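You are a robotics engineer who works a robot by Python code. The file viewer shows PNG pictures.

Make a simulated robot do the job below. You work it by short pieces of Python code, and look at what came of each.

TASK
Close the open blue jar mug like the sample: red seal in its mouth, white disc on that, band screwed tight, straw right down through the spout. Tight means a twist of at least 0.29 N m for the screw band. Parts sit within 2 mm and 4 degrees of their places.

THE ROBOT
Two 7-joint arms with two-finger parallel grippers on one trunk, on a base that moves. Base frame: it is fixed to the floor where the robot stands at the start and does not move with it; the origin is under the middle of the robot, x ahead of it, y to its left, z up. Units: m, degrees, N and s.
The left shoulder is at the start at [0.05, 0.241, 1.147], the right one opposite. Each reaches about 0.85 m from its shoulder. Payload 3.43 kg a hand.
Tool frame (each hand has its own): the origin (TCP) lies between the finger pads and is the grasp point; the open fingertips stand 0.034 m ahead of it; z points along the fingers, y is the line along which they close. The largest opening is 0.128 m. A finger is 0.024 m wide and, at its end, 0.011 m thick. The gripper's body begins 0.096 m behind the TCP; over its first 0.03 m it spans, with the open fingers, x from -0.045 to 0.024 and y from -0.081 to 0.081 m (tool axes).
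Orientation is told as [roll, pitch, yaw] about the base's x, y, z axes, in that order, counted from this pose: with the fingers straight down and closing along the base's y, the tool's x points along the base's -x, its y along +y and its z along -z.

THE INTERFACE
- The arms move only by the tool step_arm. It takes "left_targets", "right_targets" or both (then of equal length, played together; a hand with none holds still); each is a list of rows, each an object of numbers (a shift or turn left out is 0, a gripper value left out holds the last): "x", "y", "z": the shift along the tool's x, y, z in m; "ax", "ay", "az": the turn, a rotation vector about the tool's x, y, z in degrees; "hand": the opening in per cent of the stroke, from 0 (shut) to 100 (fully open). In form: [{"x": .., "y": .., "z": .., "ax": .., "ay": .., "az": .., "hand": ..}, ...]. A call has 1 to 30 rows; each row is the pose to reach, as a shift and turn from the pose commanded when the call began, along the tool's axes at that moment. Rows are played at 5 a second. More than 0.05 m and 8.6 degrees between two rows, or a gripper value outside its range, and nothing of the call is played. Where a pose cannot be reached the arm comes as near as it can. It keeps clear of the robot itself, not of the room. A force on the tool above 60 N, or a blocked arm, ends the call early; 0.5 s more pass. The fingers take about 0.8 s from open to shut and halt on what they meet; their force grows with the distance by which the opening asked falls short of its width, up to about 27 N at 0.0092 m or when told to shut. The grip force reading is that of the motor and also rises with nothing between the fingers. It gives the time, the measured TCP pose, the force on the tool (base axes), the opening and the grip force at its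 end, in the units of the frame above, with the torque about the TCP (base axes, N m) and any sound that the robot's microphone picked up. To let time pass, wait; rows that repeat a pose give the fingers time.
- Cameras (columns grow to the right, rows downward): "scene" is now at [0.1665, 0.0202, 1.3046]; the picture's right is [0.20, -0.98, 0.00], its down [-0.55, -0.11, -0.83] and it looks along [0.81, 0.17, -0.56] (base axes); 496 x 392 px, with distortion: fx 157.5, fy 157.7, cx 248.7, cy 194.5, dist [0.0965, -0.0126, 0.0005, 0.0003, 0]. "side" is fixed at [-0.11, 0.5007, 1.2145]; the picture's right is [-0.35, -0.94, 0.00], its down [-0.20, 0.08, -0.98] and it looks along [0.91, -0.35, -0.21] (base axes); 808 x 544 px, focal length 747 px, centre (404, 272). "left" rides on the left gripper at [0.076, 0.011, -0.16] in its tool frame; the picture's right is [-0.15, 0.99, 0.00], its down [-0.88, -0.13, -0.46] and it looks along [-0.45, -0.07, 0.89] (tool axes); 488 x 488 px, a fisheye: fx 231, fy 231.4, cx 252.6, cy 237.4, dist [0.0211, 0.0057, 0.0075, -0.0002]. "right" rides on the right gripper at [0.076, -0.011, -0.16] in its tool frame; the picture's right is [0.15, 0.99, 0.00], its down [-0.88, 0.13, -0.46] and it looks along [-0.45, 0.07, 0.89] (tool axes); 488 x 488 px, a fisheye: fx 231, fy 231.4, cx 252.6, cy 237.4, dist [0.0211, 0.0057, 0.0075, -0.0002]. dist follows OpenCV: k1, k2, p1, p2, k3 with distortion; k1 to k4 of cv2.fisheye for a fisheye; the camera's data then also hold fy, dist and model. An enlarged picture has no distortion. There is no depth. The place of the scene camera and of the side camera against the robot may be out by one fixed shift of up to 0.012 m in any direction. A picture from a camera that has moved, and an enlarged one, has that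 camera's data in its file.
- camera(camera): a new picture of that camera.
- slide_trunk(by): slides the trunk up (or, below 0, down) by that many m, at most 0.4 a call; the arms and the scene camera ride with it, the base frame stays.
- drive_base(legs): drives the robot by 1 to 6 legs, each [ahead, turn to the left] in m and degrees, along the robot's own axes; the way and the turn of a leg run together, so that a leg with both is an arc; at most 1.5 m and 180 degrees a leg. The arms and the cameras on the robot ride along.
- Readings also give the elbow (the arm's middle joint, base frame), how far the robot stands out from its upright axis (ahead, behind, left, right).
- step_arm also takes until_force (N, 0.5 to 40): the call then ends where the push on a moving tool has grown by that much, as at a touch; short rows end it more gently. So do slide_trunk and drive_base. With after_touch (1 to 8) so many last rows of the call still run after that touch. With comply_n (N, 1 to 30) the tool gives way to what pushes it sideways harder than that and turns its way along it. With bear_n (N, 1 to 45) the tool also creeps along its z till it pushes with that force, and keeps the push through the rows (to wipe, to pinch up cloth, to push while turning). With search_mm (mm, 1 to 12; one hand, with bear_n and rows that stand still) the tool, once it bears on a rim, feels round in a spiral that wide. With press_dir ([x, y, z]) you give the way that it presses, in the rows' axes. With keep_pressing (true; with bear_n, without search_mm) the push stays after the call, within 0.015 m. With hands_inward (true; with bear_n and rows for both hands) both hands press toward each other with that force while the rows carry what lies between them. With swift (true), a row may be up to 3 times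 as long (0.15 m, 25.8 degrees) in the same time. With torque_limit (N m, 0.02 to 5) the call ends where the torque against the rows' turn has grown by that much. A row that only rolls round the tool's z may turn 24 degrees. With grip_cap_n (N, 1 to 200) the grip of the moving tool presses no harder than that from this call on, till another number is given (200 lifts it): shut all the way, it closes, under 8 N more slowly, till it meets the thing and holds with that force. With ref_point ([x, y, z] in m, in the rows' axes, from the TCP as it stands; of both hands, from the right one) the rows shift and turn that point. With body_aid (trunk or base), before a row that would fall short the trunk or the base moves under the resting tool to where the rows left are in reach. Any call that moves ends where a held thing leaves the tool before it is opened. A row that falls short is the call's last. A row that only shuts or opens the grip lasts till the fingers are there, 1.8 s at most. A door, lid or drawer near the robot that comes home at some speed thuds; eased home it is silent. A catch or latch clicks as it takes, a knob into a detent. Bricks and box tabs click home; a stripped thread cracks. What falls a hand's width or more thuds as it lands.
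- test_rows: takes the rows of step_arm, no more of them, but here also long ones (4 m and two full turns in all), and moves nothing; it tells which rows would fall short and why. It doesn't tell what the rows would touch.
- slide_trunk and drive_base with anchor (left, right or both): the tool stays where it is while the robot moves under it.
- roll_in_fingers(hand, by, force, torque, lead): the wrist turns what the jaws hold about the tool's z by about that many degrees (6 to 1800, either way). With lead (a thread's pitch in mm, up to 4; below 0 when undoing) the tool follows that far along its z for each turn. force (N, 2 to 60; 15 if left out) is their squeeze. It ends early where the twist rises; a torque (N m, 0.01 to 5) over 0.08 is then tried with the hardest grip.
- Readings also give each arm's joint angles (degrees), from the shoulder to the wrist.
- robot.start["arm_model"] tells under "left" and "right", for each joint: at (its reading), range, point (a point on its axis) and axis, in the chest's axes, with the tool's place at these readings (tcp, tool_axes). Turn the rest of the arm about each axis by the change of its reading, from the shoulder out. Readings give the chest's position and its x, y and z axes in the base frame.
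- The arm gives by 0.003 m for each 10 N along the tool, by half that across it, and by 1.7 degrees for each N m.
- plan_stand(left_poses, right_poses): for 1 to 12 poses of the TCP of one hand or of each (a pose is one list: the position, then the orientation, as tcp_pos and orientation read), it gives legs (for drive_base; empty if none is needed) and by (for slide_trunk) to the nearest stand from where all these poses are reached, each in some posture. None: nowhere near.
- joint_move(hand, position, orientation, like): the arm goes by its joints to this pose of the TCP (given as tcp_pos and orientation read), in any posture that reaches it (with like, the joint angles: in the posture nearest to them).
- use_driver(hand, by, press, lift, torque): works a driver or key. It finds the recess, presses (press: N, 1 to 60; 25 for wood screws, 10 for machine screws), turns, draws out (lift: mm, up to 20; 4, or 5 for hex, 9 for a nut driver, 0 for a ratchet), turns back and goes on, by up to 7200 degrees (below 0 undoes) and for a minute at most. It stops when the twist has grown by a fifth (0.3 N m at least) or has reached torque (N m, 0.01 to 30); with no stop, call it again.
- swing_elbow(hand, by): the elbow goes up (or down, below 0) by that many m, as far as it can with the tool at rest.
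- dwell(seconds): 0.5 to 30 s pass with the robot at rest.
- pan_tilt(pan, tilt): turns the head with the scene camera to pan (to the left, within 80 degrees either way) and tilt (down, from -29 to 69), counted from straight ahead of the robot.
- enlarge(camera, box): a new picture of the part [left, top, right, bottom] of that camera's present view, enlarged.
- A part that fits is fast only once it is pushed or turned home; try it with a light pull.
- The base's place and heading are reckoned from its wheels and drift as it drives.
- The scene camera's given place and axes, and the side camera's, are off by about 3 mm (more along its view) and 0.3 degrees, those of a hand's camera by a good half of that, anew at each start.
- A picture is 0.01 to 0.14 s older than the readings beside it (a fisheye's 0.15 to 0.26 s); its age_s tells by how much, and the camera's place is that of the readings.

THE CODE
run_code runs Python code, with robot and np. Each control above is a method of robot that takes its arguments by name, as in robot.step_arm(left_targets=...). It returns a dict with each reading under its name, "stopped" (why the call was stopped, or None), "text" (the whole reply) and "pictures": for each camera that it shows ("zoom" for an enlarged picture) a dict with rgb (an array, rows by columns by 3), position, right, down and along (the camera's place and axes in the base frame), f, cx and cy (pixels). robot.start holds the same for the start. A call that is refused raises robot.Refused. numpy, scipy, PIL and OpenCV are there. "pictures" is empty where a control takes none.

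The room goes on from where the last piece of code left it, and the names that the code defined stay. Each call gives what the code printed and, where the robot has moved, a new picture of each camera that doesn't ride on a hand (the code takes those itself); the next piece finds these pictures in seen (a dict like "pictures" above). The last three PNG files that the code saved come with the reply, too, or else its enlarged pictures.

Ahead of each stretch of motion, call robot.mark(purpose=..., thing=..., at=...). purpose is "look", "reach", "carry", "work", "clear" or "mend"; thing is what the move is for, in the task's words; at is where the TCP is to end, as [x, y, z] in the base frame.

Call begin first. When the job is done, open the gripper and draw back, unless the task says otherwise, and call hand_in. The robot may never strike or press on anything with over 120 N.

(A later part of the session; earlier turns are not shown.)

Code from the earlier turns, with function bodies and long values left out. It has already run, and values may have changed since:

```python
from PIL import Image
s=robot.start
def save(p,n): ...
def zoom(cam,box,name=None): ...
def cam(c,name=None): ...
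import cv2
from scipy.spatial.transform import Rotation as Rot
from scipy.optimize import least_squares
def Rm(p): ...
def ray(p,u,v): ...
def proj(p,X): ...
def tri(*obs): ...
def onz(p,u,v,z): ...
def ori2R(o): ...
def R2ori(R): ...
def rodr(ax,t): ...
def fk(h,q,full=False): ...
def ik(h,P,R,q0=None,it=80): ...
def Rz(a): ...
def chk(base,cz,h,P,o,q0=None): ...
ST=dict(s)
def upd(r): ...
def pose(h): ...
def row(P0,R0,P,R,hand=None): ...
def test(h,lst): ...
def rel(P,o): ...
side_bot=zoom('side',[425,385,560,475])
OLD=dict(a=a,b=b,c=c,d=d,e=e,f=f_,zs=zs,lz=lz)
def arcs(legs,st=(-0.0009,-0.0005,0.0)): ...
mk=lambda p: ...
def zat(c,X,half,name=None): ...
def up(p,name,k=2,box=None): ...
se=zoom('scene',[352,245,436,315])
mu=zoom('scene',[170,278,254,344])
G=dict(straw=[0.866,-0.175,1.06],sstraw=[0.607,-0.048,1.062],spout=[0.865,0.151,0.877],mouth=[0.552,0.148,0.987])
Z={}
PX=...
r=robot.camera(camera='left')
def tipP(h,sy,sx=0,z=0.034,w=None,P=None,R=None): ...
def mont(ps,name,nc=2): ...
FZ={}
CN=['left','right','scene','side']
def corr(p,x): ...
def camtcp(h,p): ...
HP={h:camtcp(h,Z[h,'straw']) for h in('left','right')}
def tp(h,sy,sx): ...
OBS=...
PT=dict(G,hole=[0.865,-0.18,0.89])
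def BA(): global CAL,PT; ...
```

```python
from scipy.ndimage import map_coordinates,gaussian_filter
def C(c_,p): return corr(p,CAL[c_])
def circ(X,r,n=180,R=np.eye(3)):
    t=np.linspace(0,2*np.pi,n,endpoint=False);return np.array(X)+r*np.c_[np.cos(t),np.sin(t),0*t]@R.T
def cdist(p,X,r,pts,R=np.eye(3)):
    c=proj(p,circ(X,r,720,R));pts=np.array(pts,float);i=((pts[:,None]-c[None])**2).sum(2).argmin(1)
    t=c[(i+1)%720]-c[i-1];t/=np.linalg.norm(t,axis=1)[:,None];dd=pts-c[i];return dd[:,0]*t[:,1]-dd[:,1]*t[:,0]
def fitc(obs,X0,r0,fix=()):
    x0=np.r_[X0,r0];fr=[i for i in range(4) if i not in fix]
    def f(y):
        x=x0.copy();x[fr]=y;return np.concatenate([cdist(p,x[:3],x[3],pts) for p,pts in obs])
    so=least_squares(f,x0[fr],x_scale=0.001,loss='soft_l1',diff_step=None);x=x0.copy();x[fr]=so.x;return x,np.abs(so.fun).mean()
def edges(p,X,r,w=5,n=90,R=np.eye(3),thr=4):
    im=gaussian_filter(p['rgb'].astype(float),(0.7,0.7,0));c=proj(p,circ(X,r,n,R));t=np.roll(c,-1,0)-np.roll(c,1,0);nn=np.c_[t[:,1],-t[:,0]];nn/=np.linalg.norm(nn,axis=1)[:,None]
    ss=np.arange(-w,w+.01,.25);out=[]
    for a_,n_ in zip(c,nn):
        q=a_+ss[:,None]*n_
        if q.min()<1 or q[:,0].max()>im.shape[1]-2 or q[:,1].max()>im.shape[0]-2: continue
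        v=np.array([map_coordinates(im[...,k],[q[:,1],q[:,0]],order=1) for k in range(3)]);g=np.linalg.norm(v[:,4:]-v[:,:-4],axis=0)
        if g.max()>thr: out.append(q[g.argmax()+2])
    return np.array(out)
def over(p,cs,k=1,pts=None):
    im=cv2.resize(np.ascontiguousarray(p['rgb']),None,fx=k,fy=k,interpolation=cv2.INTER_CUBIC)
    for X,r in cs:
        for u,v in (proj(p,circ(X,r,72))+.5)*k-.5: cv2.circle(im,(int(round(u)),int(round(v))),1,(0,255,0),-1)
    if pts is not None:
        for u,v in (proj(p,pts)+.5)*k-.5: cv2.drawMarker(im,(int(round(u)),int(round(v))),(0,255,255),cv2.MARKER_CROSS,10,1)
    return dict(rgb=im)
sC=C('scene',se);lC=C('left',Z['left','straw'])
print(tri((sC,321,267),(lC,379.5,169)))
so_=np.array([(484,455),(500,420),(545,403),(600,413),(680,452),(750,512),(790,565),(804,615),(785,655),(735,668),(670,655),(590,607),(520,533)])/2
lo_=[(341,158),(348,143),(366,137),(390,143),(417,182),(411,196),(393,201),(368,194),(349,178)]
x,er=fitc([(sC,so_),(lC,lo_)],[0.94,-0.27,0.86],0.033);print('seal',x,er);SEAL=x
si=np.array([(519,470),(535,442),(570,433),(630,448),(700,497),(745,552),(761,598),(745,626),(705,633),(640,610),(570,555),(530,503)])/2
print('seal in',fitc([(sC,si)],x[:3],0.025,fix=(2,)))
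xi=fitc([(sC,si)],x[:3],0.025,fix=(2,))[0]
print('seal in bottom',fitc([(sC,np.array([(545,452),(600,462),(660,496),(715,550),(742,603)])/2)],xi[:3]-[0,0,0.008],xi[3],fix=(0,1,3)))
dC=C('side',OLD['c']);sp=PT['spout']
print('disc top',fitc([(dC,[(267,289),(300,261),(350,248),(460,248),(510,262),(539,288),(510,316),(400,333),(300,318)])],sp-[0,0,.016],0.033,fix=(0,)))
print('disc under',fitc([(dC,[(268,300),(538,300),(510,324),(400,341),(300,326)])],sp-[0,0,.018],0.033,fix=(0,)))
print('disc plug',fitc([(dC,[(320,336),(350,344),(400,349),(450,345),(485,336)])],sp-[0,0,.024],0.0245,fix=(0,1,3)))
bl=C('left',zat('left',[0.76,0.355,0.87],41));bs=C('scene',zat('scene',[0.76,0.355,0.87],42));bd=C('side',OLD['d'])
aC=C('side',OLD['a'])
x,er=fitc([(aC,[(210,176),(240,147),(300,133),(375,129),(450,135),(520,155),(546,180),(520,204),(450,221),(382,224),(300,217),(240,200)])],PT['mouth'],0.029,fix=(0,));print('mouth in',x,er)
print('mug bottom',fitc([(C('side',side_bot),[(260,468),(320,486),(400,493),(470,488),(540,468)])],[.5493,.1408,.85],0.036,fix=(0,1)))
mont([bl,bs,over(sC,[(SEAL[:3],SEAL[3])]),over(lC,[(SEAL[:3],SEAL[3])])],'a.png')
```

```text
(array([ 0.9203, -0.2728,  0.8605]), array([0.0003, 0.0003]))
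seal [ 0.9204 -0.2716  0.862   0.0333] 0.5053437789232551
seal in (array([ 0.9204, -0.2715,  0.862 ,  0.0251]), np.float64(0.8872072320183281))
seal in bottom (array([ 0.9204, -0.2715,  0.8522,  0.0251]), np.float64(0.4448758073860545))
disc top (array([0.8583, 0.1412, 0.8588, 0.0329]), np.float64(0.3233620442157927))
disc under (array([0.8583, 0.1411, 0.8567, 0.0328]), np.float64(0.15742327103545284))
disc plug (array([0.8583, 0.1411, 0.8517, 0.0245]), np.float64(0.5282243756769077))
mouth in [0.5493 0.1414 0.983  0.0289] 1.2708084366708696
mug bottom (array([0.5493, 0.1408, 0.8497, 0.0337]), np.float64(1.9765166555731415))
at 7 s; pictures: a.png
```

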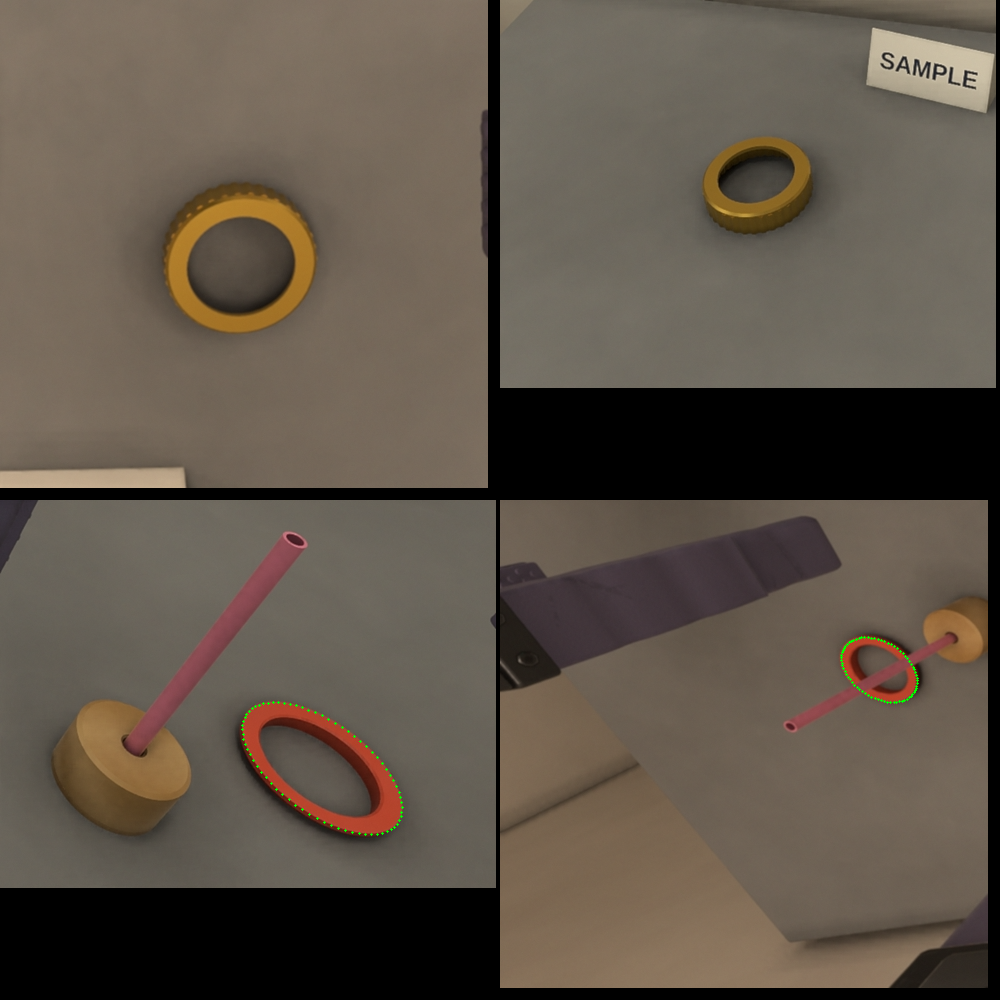

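```python
print('band',tri((bl,241,265.5),(bs,257.5,175),(bd,404,232)))
CH=[np.array(ST['chest position'])];CA=[np.array(ST['chest axes']).T]
def best(h):
    P1,R1_=pose(h);P2,R2=camtcp(h,cam(h));P3,R3=fk(h,ST[h+'_joint angles']);Cm=np.mean(CA,0);P3=Cm@P3+np.mean(CH,0);R3=Cm@R3
    U,_,Vt=np.linalg.svd(R1_+R2+R3)
    if np.linalg.norm(P3-(P1+P2)/2)>0.004: print('fk off',P3-(P1+P2)/2);P3=(P1+P2)/2
    return (P1+P2+P3)/3,U@Vt
def HC(h,p,PR=None):
    q=C(h,p);P2,R2=camtcp(h,p);P,R=PR or best(h);M=R@R2.T
    q['position']=P+M@(q['position']-P2)
    for k in('right','down','along'): q[k]=M@q[k]
    return q
def look(c_,X,half=None):
    half=half or {'side':67.5,'scene':42}.get(c_,41)
    p=zat(c_,X,half);return HC(c_,p) if c_ in('left','right') else C(c_,p)
from scipy.spatial.transform import Slerp
def dense(P0,R0_,wps,rb):
    Ps=[P0]+[np.array(w[0],float) for w in wps];Rs=[R0_]+[ori2R(w[1]) if np.ndim(w[1])==1 else w[1] for w in wps]
    sl=Slerp(np.arange(len(Ps)),Rot.from_matrix(Rs));V=[np.r_[p,i] for i,p in enumerate(Ps)];out=[V[0]]
    t=np.linspace(0,1,40)[1:,None]
    for i in range(1,len(V)):
        if i==len(V)-1: out+=list(out[-1]*(1-t)+V[i]*t);break
        f1=min(.5,rb/max(1e-6,np.linalg.norm(Ps[i]-Ps[i-1])));f2=min(.5,rb/max(1e-6,np.linalg.norm(Ps[i+1]-Ps[i])))
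        A=V[i]+(V[i-1]-V[i])*f1;B=V[i]+(V[i+1]-V[i])*f2
        out+=list(out[-1]*(1-t)+A*t);out+=list(A*(1-t)**2+2*V[i]*t*(1-t)+B*t**2)
    return np.array(out),sl
def plan(spec,v=0.045,w=8.0,rb=0.06,n=None,base=None):
    D={};need=0
    for h,sp in spec.items():
        P0,R0_=(base or {}).get(h) or best(h);V,sl=dense(P0,R0_,sp['wps'],rb);Rr=sl(np.clip(V[:,3],0,len(sp['wps'])))
        ds=np.maximum(np.linalg.norm(np.diff(V[:,:3],axis=0),axis=1)/v,np.degrees((Rr[1:]*Rr[:-1].inv()).magnitude())/w)+1e-9
        S=np.r_[0,np.cumsum(ds)];D[h]=(P0,R0_,V,sl,S);need=max(need,S[-1])
    prof=lambda n:np.minimum(1,np.minimum(np.arange(1,n+1)/2.5,np.arange(n,0,-1)/3.5))
    if n is None:
        n=1
        while prof(n).sum()<need: n+=1
    u=np.cumsum(prof(n));u/=u[-1];out={}
    for h,(P0,R0_,V,sl,S) in D.items():
        rows=[];h0=ST[h+'_grip_width']/0.00128;hd=spec[h].get('hand')
        for ui in u:
            x=np.array([np.interp(ui*S[-1],S,V[:,k]) for k in range(4)])
            a0,a1=spec[h].get('when',(0,0.6))
            rows.append(row(P0,R0_,x[:3],sl(np.clip(x[3],0,len(spec[h]['wps']))).as_matrix(),None if hd is None or ui<=a0 else np.clip(h0+(hd-h0)*min(1,(ui-a0)/(a1-a0)),0,100)))
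        out[h+'_targets']=rows
    return out
def rep(r,hs=('left','right')):
    print('t',r['clock'],'stopped',r['stopped'])
    for h in hs:
        if h+'_tcp_pos' in r: print(h,r[h+'_tcp_pos'],r[h+'_orientation'],'F',r[h+'_ft_force'],'T',r[h+'_wrist_torque'],'w',r[h+'_grip_width'],'gf',r[h+'_finger_force'],'q',r[h+'_joint angles'],'el',r[h+'_elbow'])
    known=set(s.keys())
    for k,v in r.items():
        if k not in known and k not in('text','pictures'): print(k,v)
    print('chest',r.get('chest position'))
def run(rows,**kw):
    r=upd(robot.step_arm(**rows,**kw));c_=np.array(r['chest position'])
    if np.linalg.norm(c_-np.mean(CH,0))>0.003: print('CHEST MOVED');CH.clear();CA.clear()
    CH.append(c_);CA.append(np.array(r['chest axes']).T);rep(r,[k.split('_')[0] for k in rows]);return r
def mark(p,t,at): robot.mark(purpose=p,thing=t,at=[float(x) for x in at])
ZT=0.851;SE=np.array([0.9204,-0.272,0.8605]);oS=[0,0,-15]
rows=plan({'right':dict(wps=[([0.9204,-0.272,1.12],oS),([0.9204,-0.272,0.92],oS)],hand=64),'left':dict(wps=[([0.63,0.42,1.16],[0,0,0])])},rb=0.09)
print(len(rows['right_targets']),robot.test_rows(**rows)['text'])
```

```text
band (array([0.7638, 0.3539, 0.8686]), array([0.0007, 0.0003, 0.0006]))
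13 left hand would fall short: row 13 (row 13: joint 6, 7 at its end (1 is at the shoulder); short by 0.004 m and 1.0 degrees; another posture of the arm reaches the last pose; with body_aid the robot looks for a place from which the rows are in reach)
at 7 s; pictures: scene, side
```

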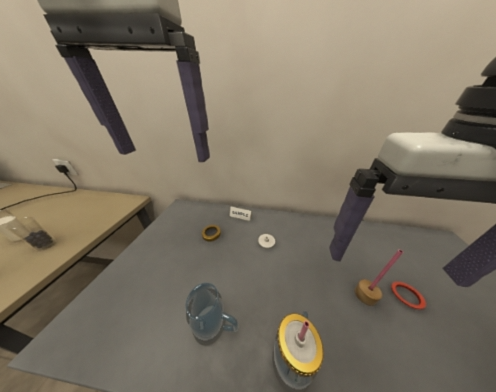

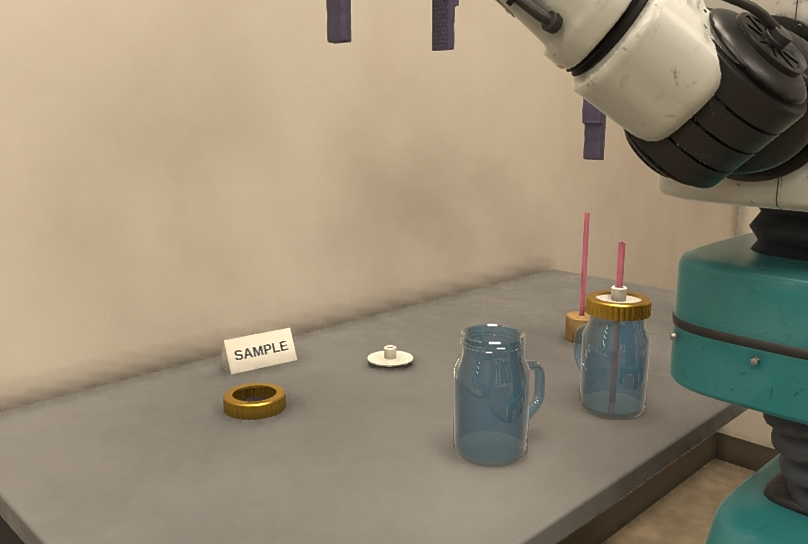

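```python
rows=plan({'right':dict(wps=[([0.9204,-0.272,1.12],oS),([0.9204,-0.272,0.92],oS)],hand=64),'left':dict(wps=[([0.66,0.39,1.13],[0,0,-10])])},v=0.04,rb=0.09)
t=robot.test_rows(**rows)['text'];print(t)
if 'every row' in t:
    mark('reach','red seal',[0.9204,-0.272,0.888])
    run(rows)
    print(best('right')[0],R2ori(best('right')[1]))
    p=look('right',SE,60);up(over(p,[(SE,0.033),(SE,0.025)],2),'a.png',1);cam('right','b.png')
```

```text
left hand would fall short: row 12, 13, 14 (row 12: joint 6, 7 at its end (1 is at the shoulder); short by 0.005 m and 1.0 degrees; another posture of the arm reaches the last pose; with body_aid the robot looks for a place from which the rows are in reach)
at 7 s; pictures: scene, side
```

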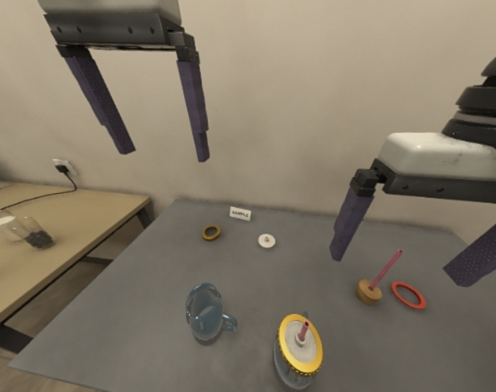

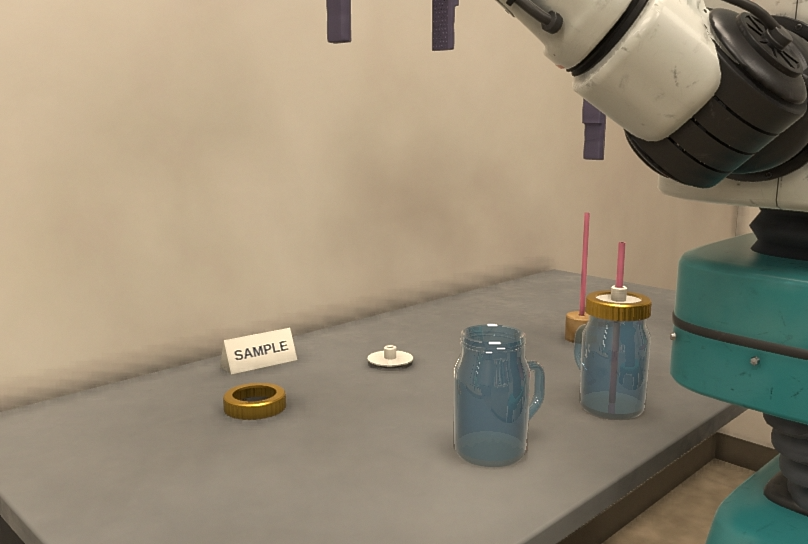

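```python
BASE=[0.3282,-0.1112,22.13];CZ=1.2173
for P,o in [([0.66,0.39,1.13],[0,0,-10]),([0.66,0.39,1.13],[0,0,22]),([0.66,0.39,1.13],[0,0,45]),([0.66,0.39,1.10],[0,0,60])]:
    print(o,test('left',[(P,o),([0.858,0.141,0.95],o),([0.858,0.141,0.895],o),([0.70,0.141,1.06],o),([0.549,0.141,1.06],o),([0.549,0.141,1.02],o)]),chk(BASE,CZ,'left',P,o)[0],chk(BASE,CZ,'left',[0.858,0.141,0.895],o)[0])
for P,o in [([0.9204,-0.272,0.888],oS),([0.549,0.141,1.02],oS),([0.549,0.141,1.02],[0,0,-28])]: print(chk(BASE,CZ,'right',P,o))
```

```text
[0, 0, -10] left hand would fall short: row 1, 2 (row 1: joint 6, 7 at its end (1 is at the shoulder); short by 0.022 m and 3.0 degrees; another posture of the arm reaches the last pose; with body_aid the robot looks for a place from which the rows are in reach) [  93.1981   51.9392  -67.3076   88.9546  -89.5999  115.     -172.    ] [  83.1493    0.5606  -95.8643   43.864   -90.4981   80.9565 -168.4339]
[0, 0, 22] every row is in reach [ 115.3823   52.5719 -100.369    83.9194  -75.7732  101.4658 -148.7461] [  83.1835    0.5514  -95.9525   43.8616  -90.4111   80.9209 -136.4303]
[0, 0, 45] every row is in reach [ 116.7405   52.4017 -102.4117   83.92    -74.8736  100.6226 -125.9668] [  83.2423    0.5374  -96.1036   43.8513  -90.2607   80.8598 -113.4325]
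[0, 0, 60] every row is in reach [ 112.962    53.8994 -101.7469   86.4364  -77.057    97.7662 -110.0967] [ 83.2816   0.5269 -96.205   43.8413 -90.1593  80.8188 -98.4362]
(array([  77.4075,   59.444 ,  -89.1968,   88.0118,  -96.1094,   79.7609, -113.8032]), np.float64(3.3077777027483143e-16), np.float64(35.23910710092824))
(array([106.6328, -14.352 , -96.1782,  88.1831, -73.3492,  80.5227, -42.6049]), np.float64(1.0123034971410254e-16), np.float64(8.648006889622698))
(array([106.6531, -14.3529, -96.1939,  88.1855, -73.3282,  80.503 , -29.6096]), np.float64(1.049257175697332e-16), np.float64(8.64713226171513))
at 7 s; pictures: scene, side
```

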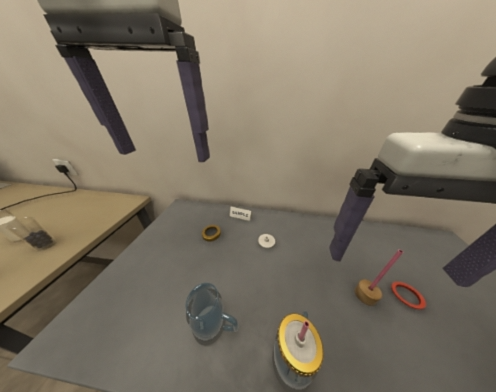

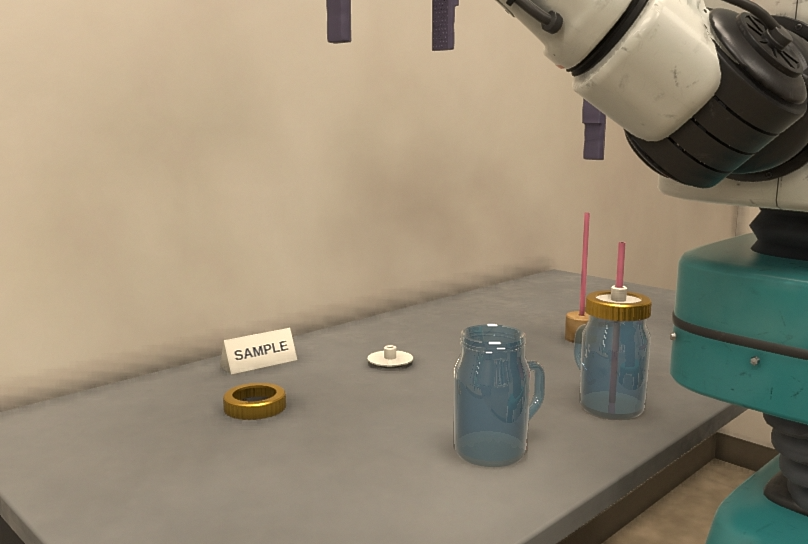

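```python
rows=plan({'right':dict(wps=[([0.9204,-0.272,1.12],oS),([0.9204,-0.272,0.92],oS)],hand=64),'left':dict(wps=[([0.63,0.39,1.14],[0,0,22])])},v=0.04,rb=0.09)
t=robot.test_rows(**rows)['text'];print(t)
if 'every row' in t:
    mark('reach','red seal',[0.9204,-0.272,0.888])
    run(rows)
    print(best('right')[0],R2ori(best('right')[1]))
    p=look('right',SE,60);up(over(p,[(SE,0.033),(SE,0.025)],2),'a.png',1);cam('right','b.png')
```

```text
every row is in reach
t 10.4 stopped None
right [0.9225, -0.2703, 0.9187] [-0.2, 0.1, -15.1] F [-0.8, 0.0, -0.3] T [0.01, 0.01, 0.0] w 0.0822 gf 0.1 q [89.6, 59.7, -100.8, 89.3, -90.0, 79.2, -113.2] el [0.7221, -0.4905, 1.2146]
left [0.6302, 0.3902, 1.1394] [0.0, 0.1, 22.1] F [0.6, 0.0, -0.2] T [-0.02, 0.0, -0.03] w 0.1279 gf 0.0 q [128.6, 55.7, -115.4, 89.9, -69.2, 97.6, -149.1] el [0.3337, 0.4176, 1.3284]
left joints allow a turn about the tool's z of [20.0, -330.0]
right joints allow a turn about the tool's z of [280.0, -50.0]
chest [0.3282, -0.1112, 1.2177]
[ 0.9213 -0.2714  0.9185] [ -0.2513   0.1463 -15.0657]
at 10 s; pictures: scene, side, a.png, b.png
```

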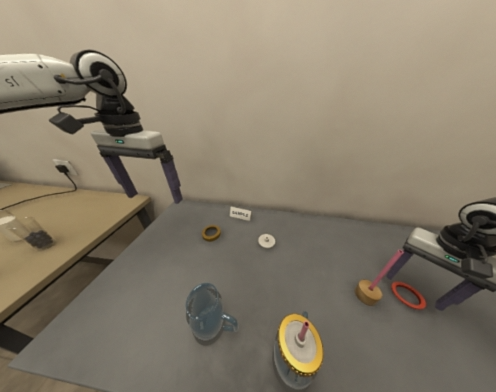

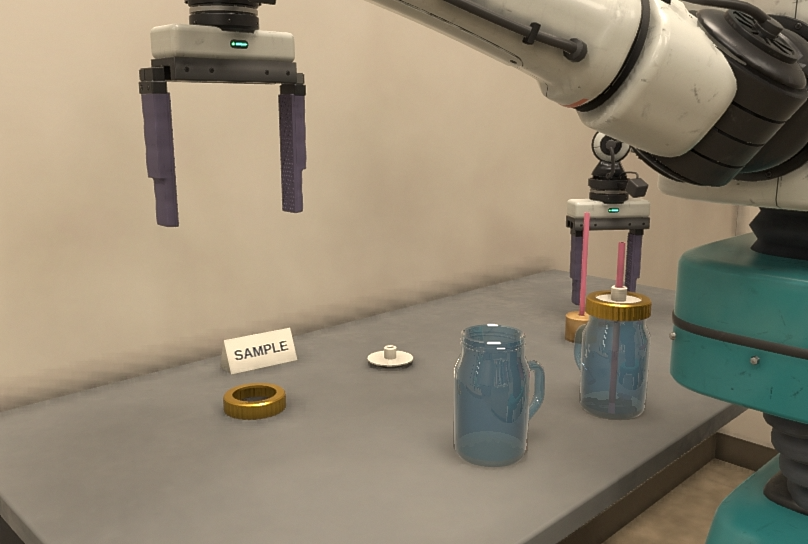

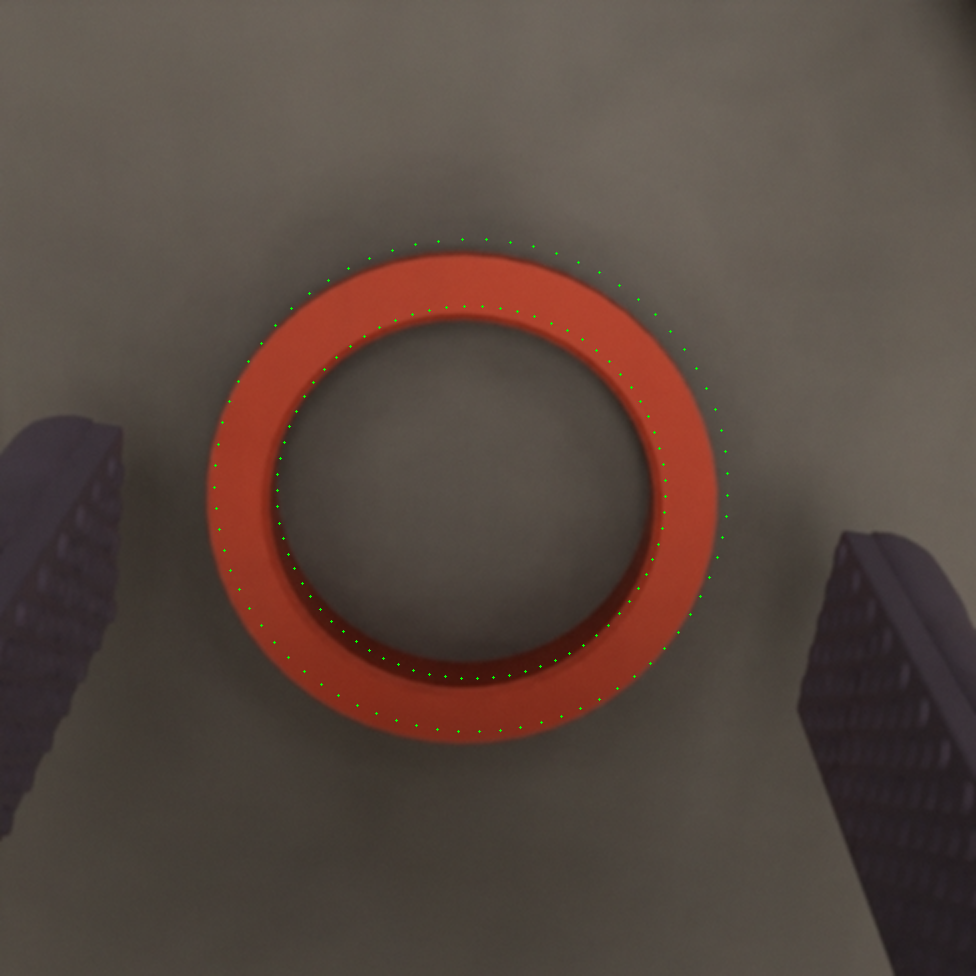

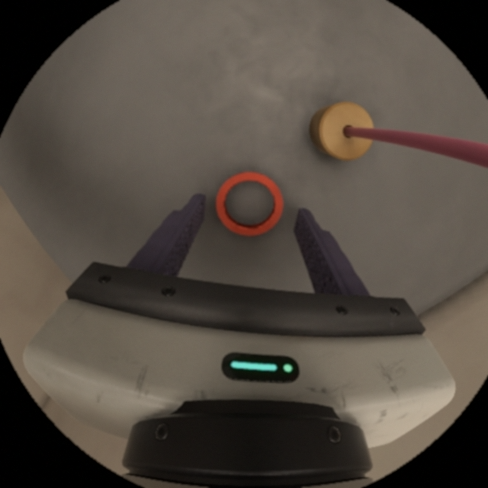

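```python
def autoc(p,X,r,fix=(2,),ws=(9,3),thr=6):
    x=np.r_[X,r]
    for w in ws:
        E=edges(p,x[:3],x[3],w,thr=thr);x,er=fitc([(p,E)],x[:3],x[3],fix)
    return x,er,E
x,er,E=autoc(p,SE,0.033);print(x,er)
PR=best('right');tips=[tipP('right',sy,sx*0.96,P=PR[0],R=PR[1]) for sy in(-1,1) for sx in(-1,1)]
ps=look('scene',SE+[0,0,0.012]);pl=None
up(over(ps,[(x[:3],x[3])],2,tips),'a.png',1)
up(over(p,[(x[:3],x[3])],2,tips),'b.png',1)
up(over(look('side',tips[2]),[],1,tips),'c.png',1)
```

```text
[ 0.9221 -0.2734  0.8605  0.0329] 0.15543235006876066
at 10 s; pictures: a.png, b.png, c.png
```

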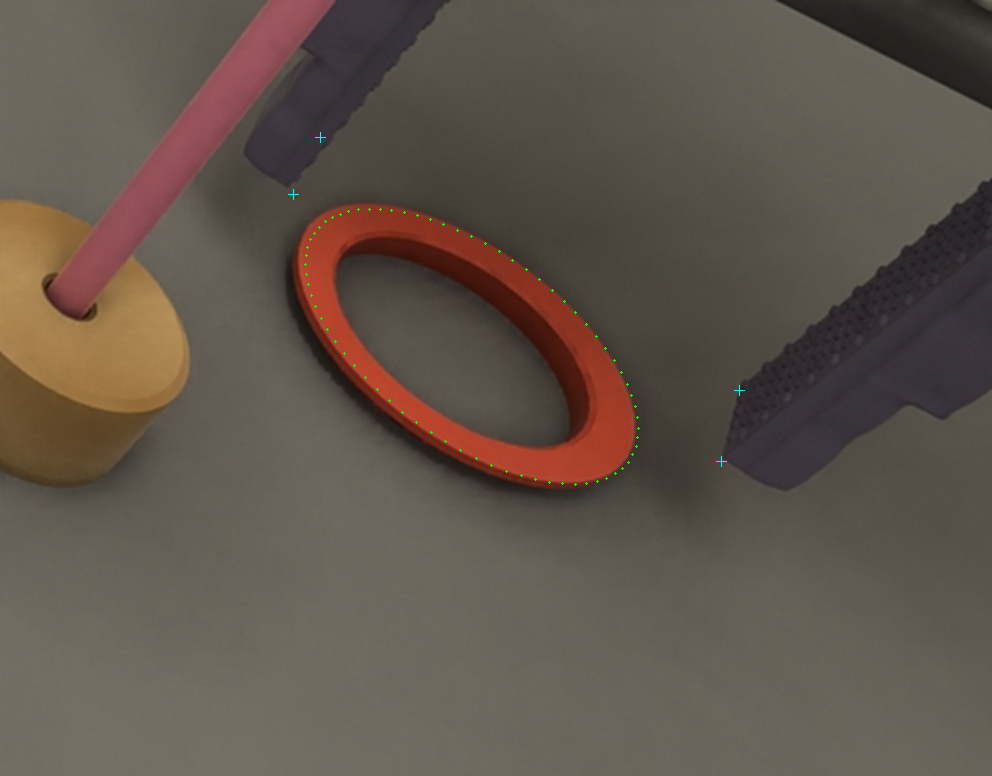

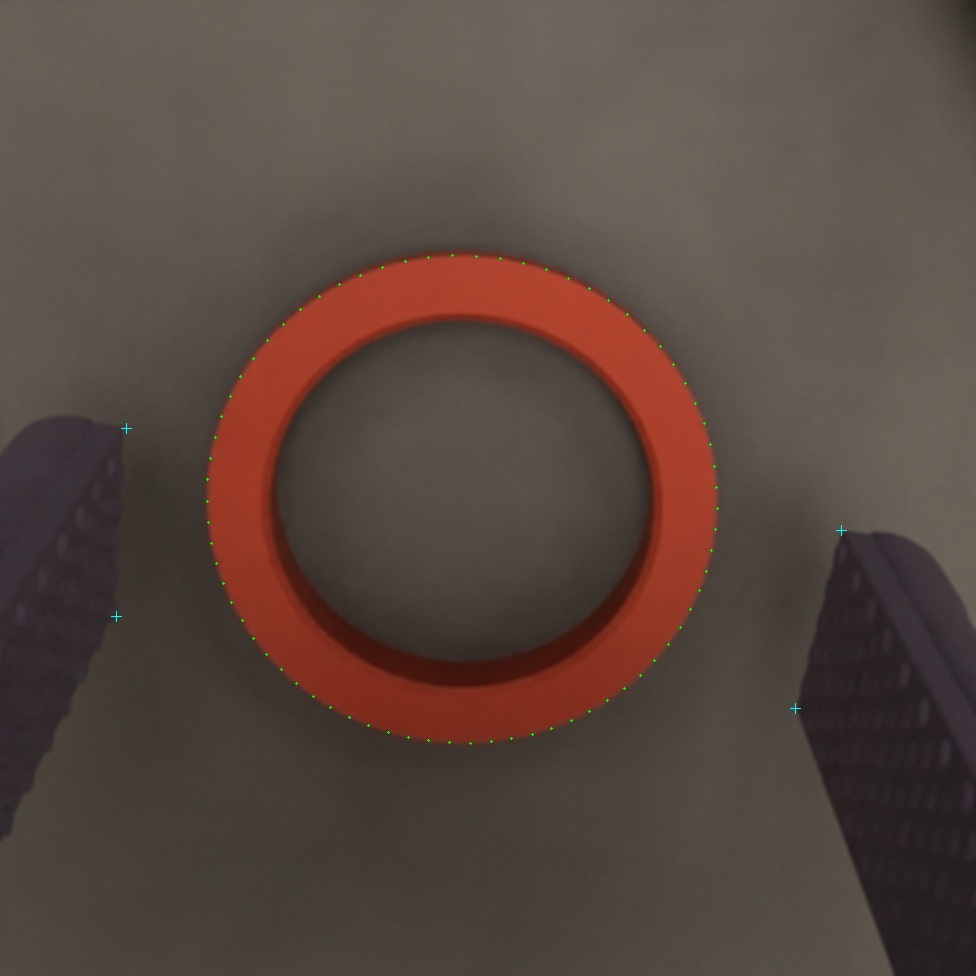

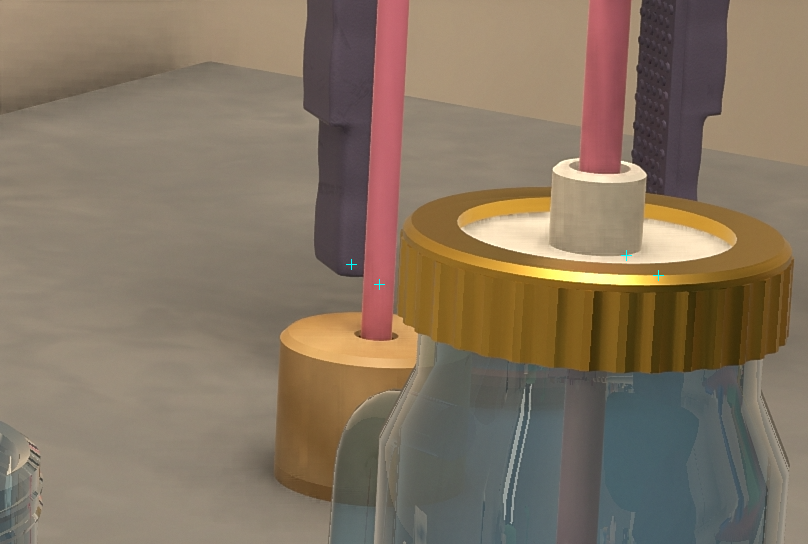

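```python
def addgrip(rows,h,val,n=1):
    for k in rows:
        for i in range(n): rows[k].append(dict(rows[k][-1],**({'hand':float(val)} if k.startswith(h) else {})))
    return rows
tg=[0.9226,-0.2735,0.888]
mark('reach','red seal',tg)
rows=addgrip(plan({'right':dict(wps=[(tg,oS)])},v=0.015),'right',0)
run(rows,grip_cap_n=12)
PR=best('right');print(PR[0],R2ori(PR[1]))
tips=[tipP('right',sy,sx*0.96,P=PR[0],R=PR[1]) for sy in(-1,1) for sx in(-1,1)]
p=look('right',SE,60);x,er,E=autoc(p,[0.9226,-0.2735,0.859],0.033);print(x,er)
up(over(p,[(x[:3],x[3])],2,tips),'a.png',1);up(look('scene',SE),'b.png')
```

```text
t 12.9 stopped None
right [0.9232, -0.2723, 0.8882] [0.2, -0.2, -15.0] F [-0.2, 0.2, 0.5] T [0.01, -0.03, -0.01] w 0.0654 gf 10.4 q [86.2, 59.3, -101.4, 88.1, -91.6, 75.0, -113.6] el [0.7262, -0.4896, 1.2018]
right joints allow a turn about the tool's z of [280.0, -50.0]
chest [0.3282, -0.1112, 1.2177]
[ 0.9225 -0.2729  0.8888] [  0.204   -0.2485 -15.047 ]
[ 0.9225 -0.273   0.859   0.0332] 0.2252463836885504
at 13 s; pictures: scene, side, a.png, b.png
```

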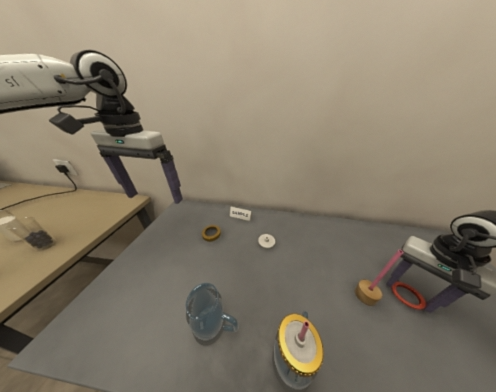

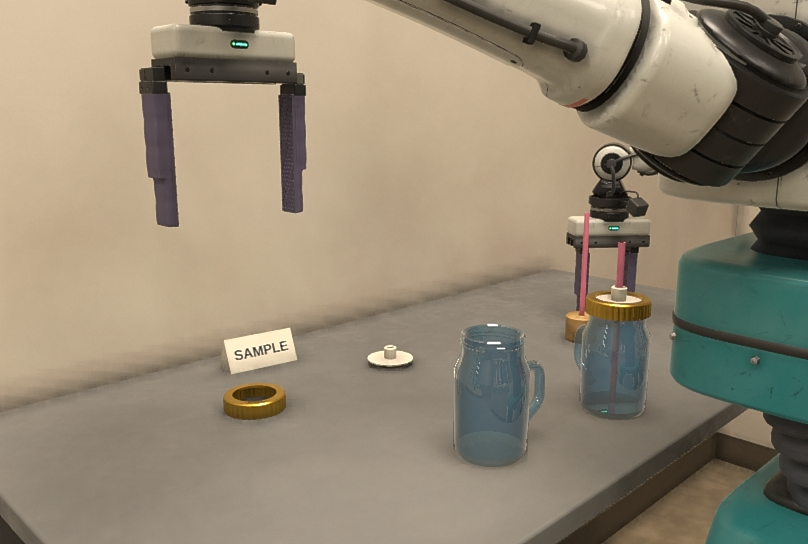

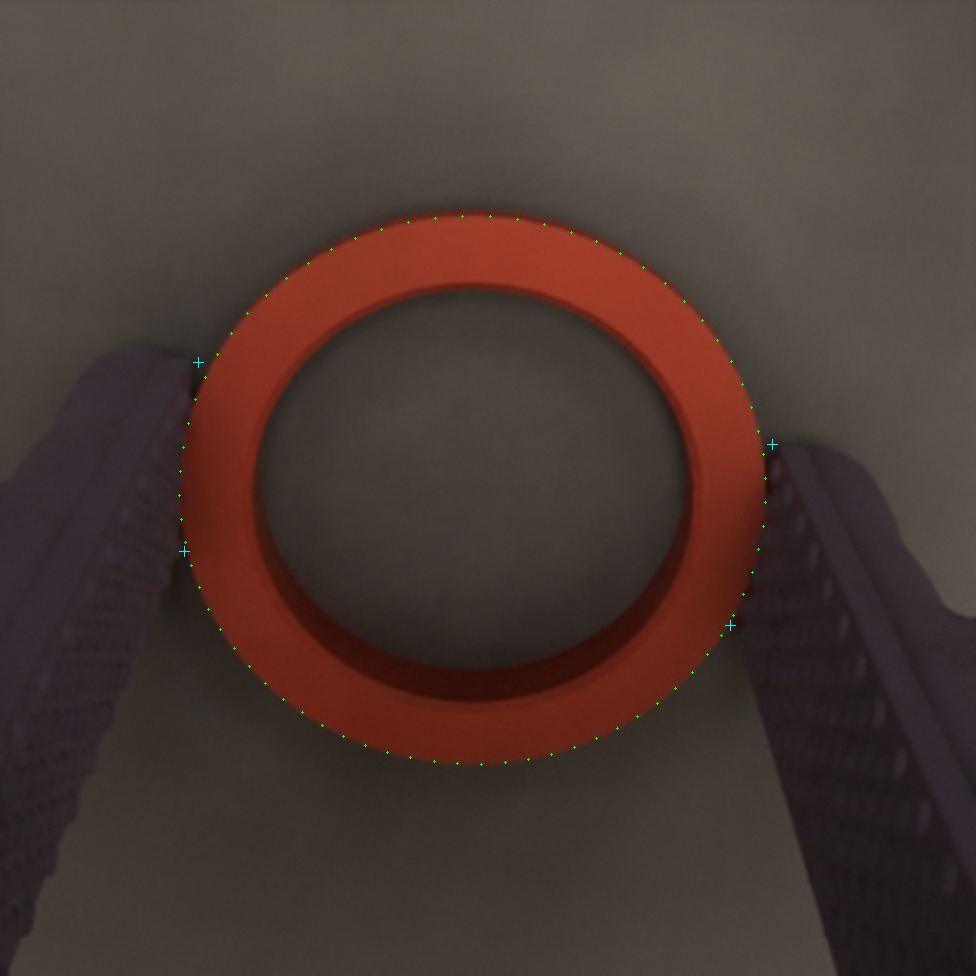

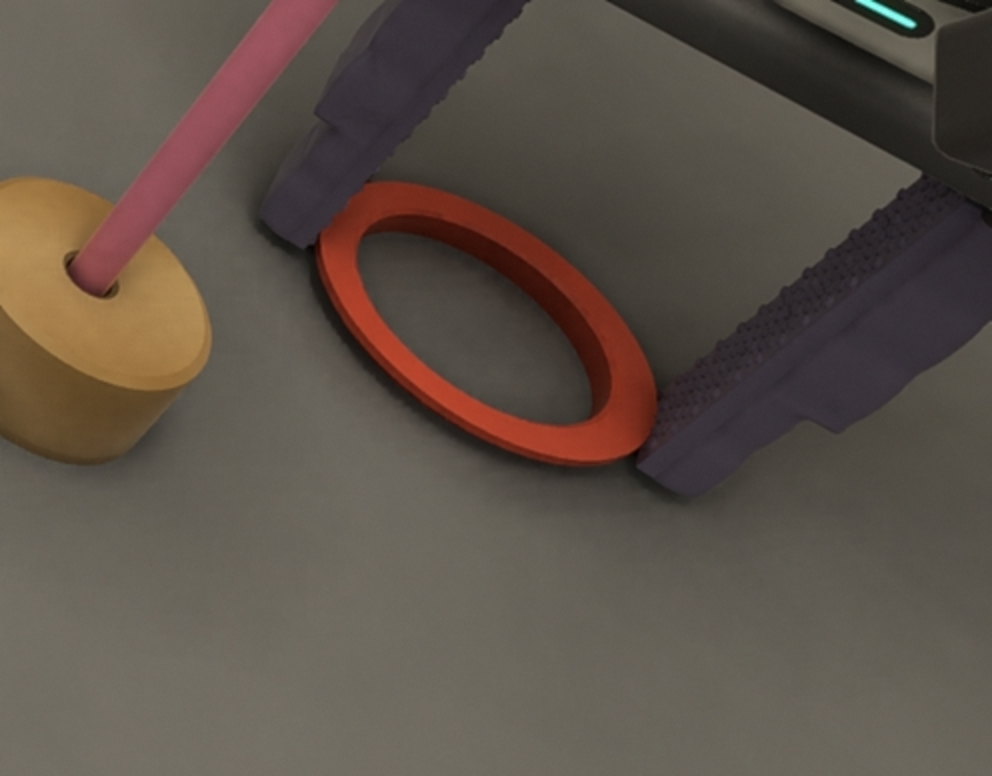

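```python
CMD={}
def go(spec,extra=None,v=0.04,w=8.0,rb=0.06,n=None,check=True,**kw):
    rows=plan(spec,v=v,w=w,rb=rb,n=n,base=CMD)
    if extra: rows=extra(rows)
    if check:
        t=robot.test_rows(**rows)['text']
        if 'every row' not in t: print('NOT RUN',t);return None
    r=run(rows,**kw)
    for h,sp in spec.items():
        P,o=sp['wps'][-1];CMD[h]=(np.array(P,float),ori2R(o) if np.ndim(o)==1 else o)
        B=best(h)
        if r['stopped'] or 'bear_n' in kw or 'comply_n' in kw: CMD[h]=(B[0],CMD[h][1])
        print(h,'best',B[0],R2ori(B[1]))
    return r
MUG=np.array([0.5493,0.1412,0.9828])
mark('carry','red seal',[MUG[0],MUG[1],1.016])
r=go({'right':dict(wps=[([0.9225,-0.273,1.14],oS),([MUG[0],MUG[1],1.125],oS),([MUG[0],MUG[1],1.033],oS)])},rb=0.07)
def views(h,X,cs=(),pts=None,half=60):
    o='left' if h=='right' else 'right'
    V=dict(side=look('side',X),hand=look(h,X,half))
    try: V['other']=look(o,X,41)
    except Exception as ex: print(ex)
    V['scene']=look('scene',X)
    up(over(V['side'],cs,1,pts),'a.png',1);up(over(V['hand'],cs,2,pts),'b.png',1)
    mont([over(V[k],cs,1,pts) for k in('other','scene') if k in V],'c.png');return V
if r: V=views('right',MUG+[0,0,0.01])
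```

```text
t 18.2 stopped None
right [0.5463, 0.1402, 1.0344] [0.0, 0.0, -15.1] F [-0.1, 0.5, 0.1] T [0.05, 0.02, -0.04] w 0.0654 gf 10.0 q [109.0, -14.3, -95.4, 88.2, -71.0, 80.8, -42.7] el [0.6889, -0.1217, 1.3121]
right joints allow a turn about the tool's z of [80.0, -130.0]
chest [0.3282, -0.1112, 1.2177]
right best [0.5463 0.1398 1.0344] [ -0.0325   0.0565 -15.0835]
at 18 s; pictures: scene, side, a.png, b.png, c.png
```

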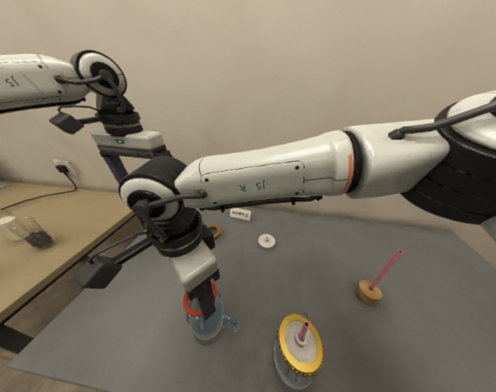

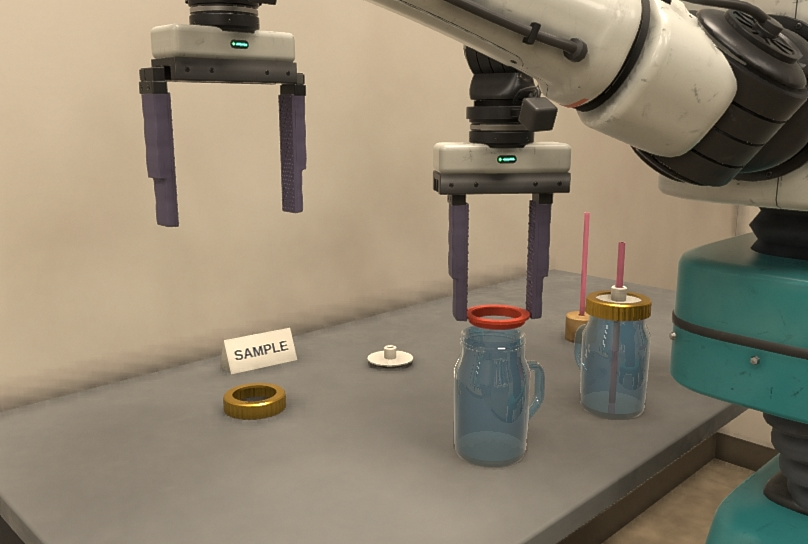

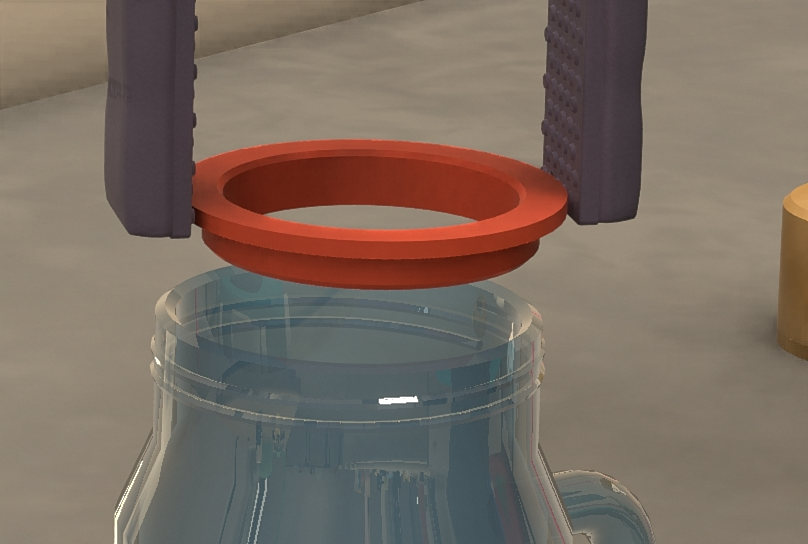

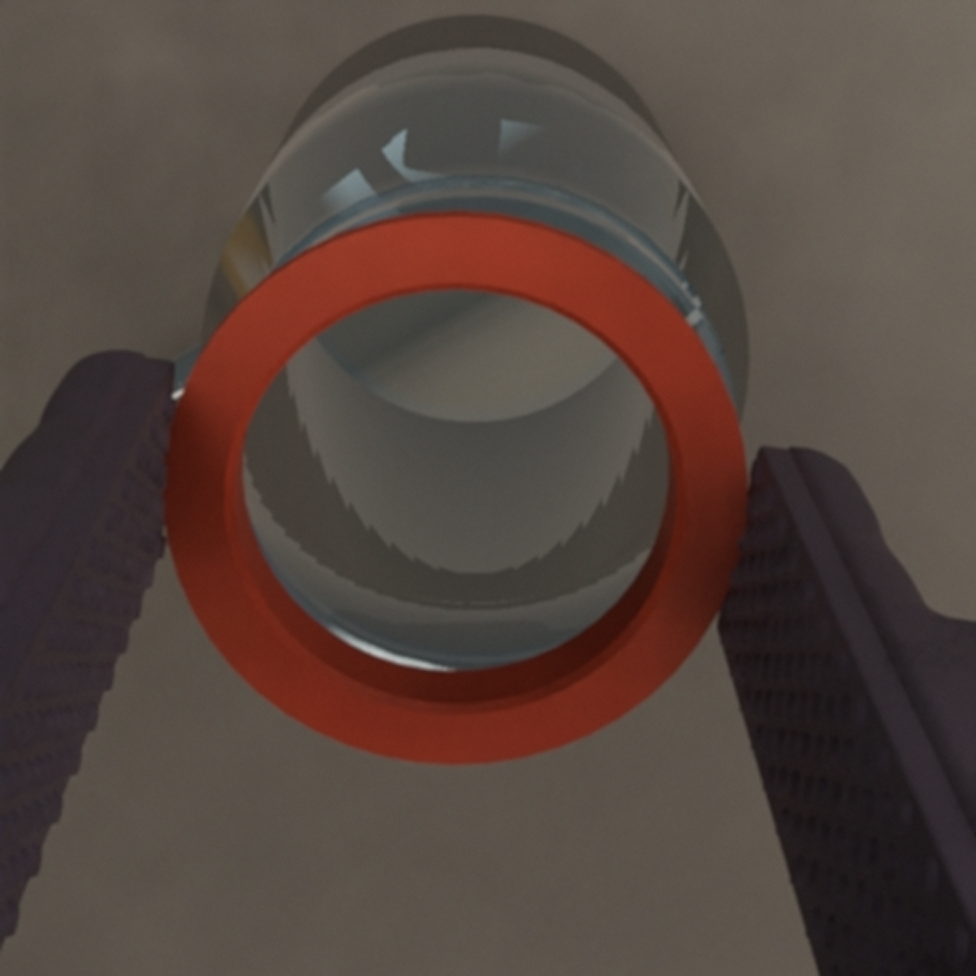

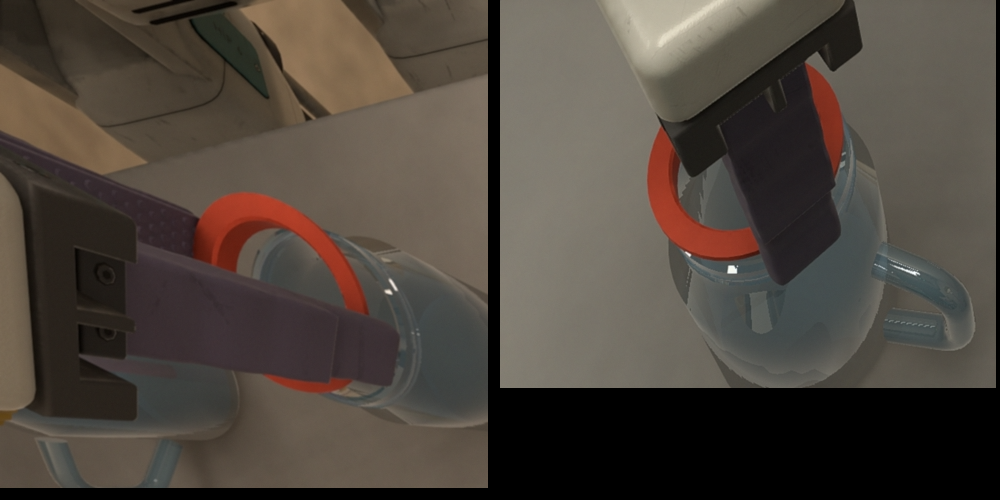

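```python
FIX={'scene':C('scene',Z['scene','mouth']),'side':C('side',OLD['a'])}
for k in FIX: print(k,V[k]['position']-FIX[k]['position'],V[k]['along']-FIX[k]['along'])
def fx(k,p): return dict(p,**{a_:FIX[k][a_] for a_ in('position','right','down','along')})
_look=look
def look(c_,X,half=None):
    p=_look(c_,X,half);return fx(c_,p) if c_ in FIX else p
for k in FIX: V[k]=fx(k,V[k])
muC=fx('scene',mu)
mo_side=[(186,178),(200,153),(250,131),(300,123),(375,119),(450,126),(520,145),(550,161)]
mo_sc=np.array([(192,310),(203,245),(240,180),(290,128),(350,94),(415,82),(470,91),(520,124),(552,178)])/2
x,er=fitc([(aC,mo_side),(muC,mo_sc)],MUG,0.033);print('mouth outer',x,er)
mi_side=[(210,176),(240,147),(300,133),(375,129),(450,135),(520,155),(546,180),(520,204),(450,221),(382,224),(300,217),(240,200)]
mi_sc=np.array([(211,320),(228,243),(275,177),(340,128),(410,109),(480,121),(530,170),(543,235),(520,320),(470,392),(400,443),(325,460),(255,438),(219,385)])/2
xm,er=fitc([(aC,mi_side),(muC,mi_sc)],MUG,0.029);print('mouth inner',xm,er)
s_side=[(230,153),(300,142),(370,139),(450,143),(520,157),(567,195),(520,227),(450,238),(380,240),(300,234),(230,219)]
s_sc=[(147,180),(153,140),(153,215),(175,243),(215,259),(325,78),(340,108),(343,135)]
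xs,er=fitc([(V['side'],s_side),(V['scene'],s_sc)],MUG+[0,0,.02],0.033);print('seal',xs,er)
print('hand view',autoc(V['hand'],[0.5463,0.1398,1.0046],0.0332)[:2])
cs=[(xs[:3],xs[3]),(xm[:3],xm[3])]
up(over(V['side'],cs),'a.png',1);up(over(V['scene'],cs,2),'b.png',1);up(over(muC,[(xm[:3],xm[3]),(x[:3],x[3])],2),'c.png',1)
```

```text
scene [ 0.     -0.      0.0004] [-0.0001  0.0001 -0.    ]
side [0.0001 0.     0.    ] [0. 0. 0.]
mouth outer [0.5506 0.1413 0.9827 0.0331] 0.8751259455794577
mouth inner [0.5497 0.1407 0.9826 0.0292] 1.8543229026914878
seal [0.5473 0.1384 1.0058 0.0334] 0.973072264198125
hand view (array([0.5458, 0.1397, 1.0046, 0.0332]), np.float64(0.5981444288298415))
at 18 s; pictures: a.png, b.png, c.png
```

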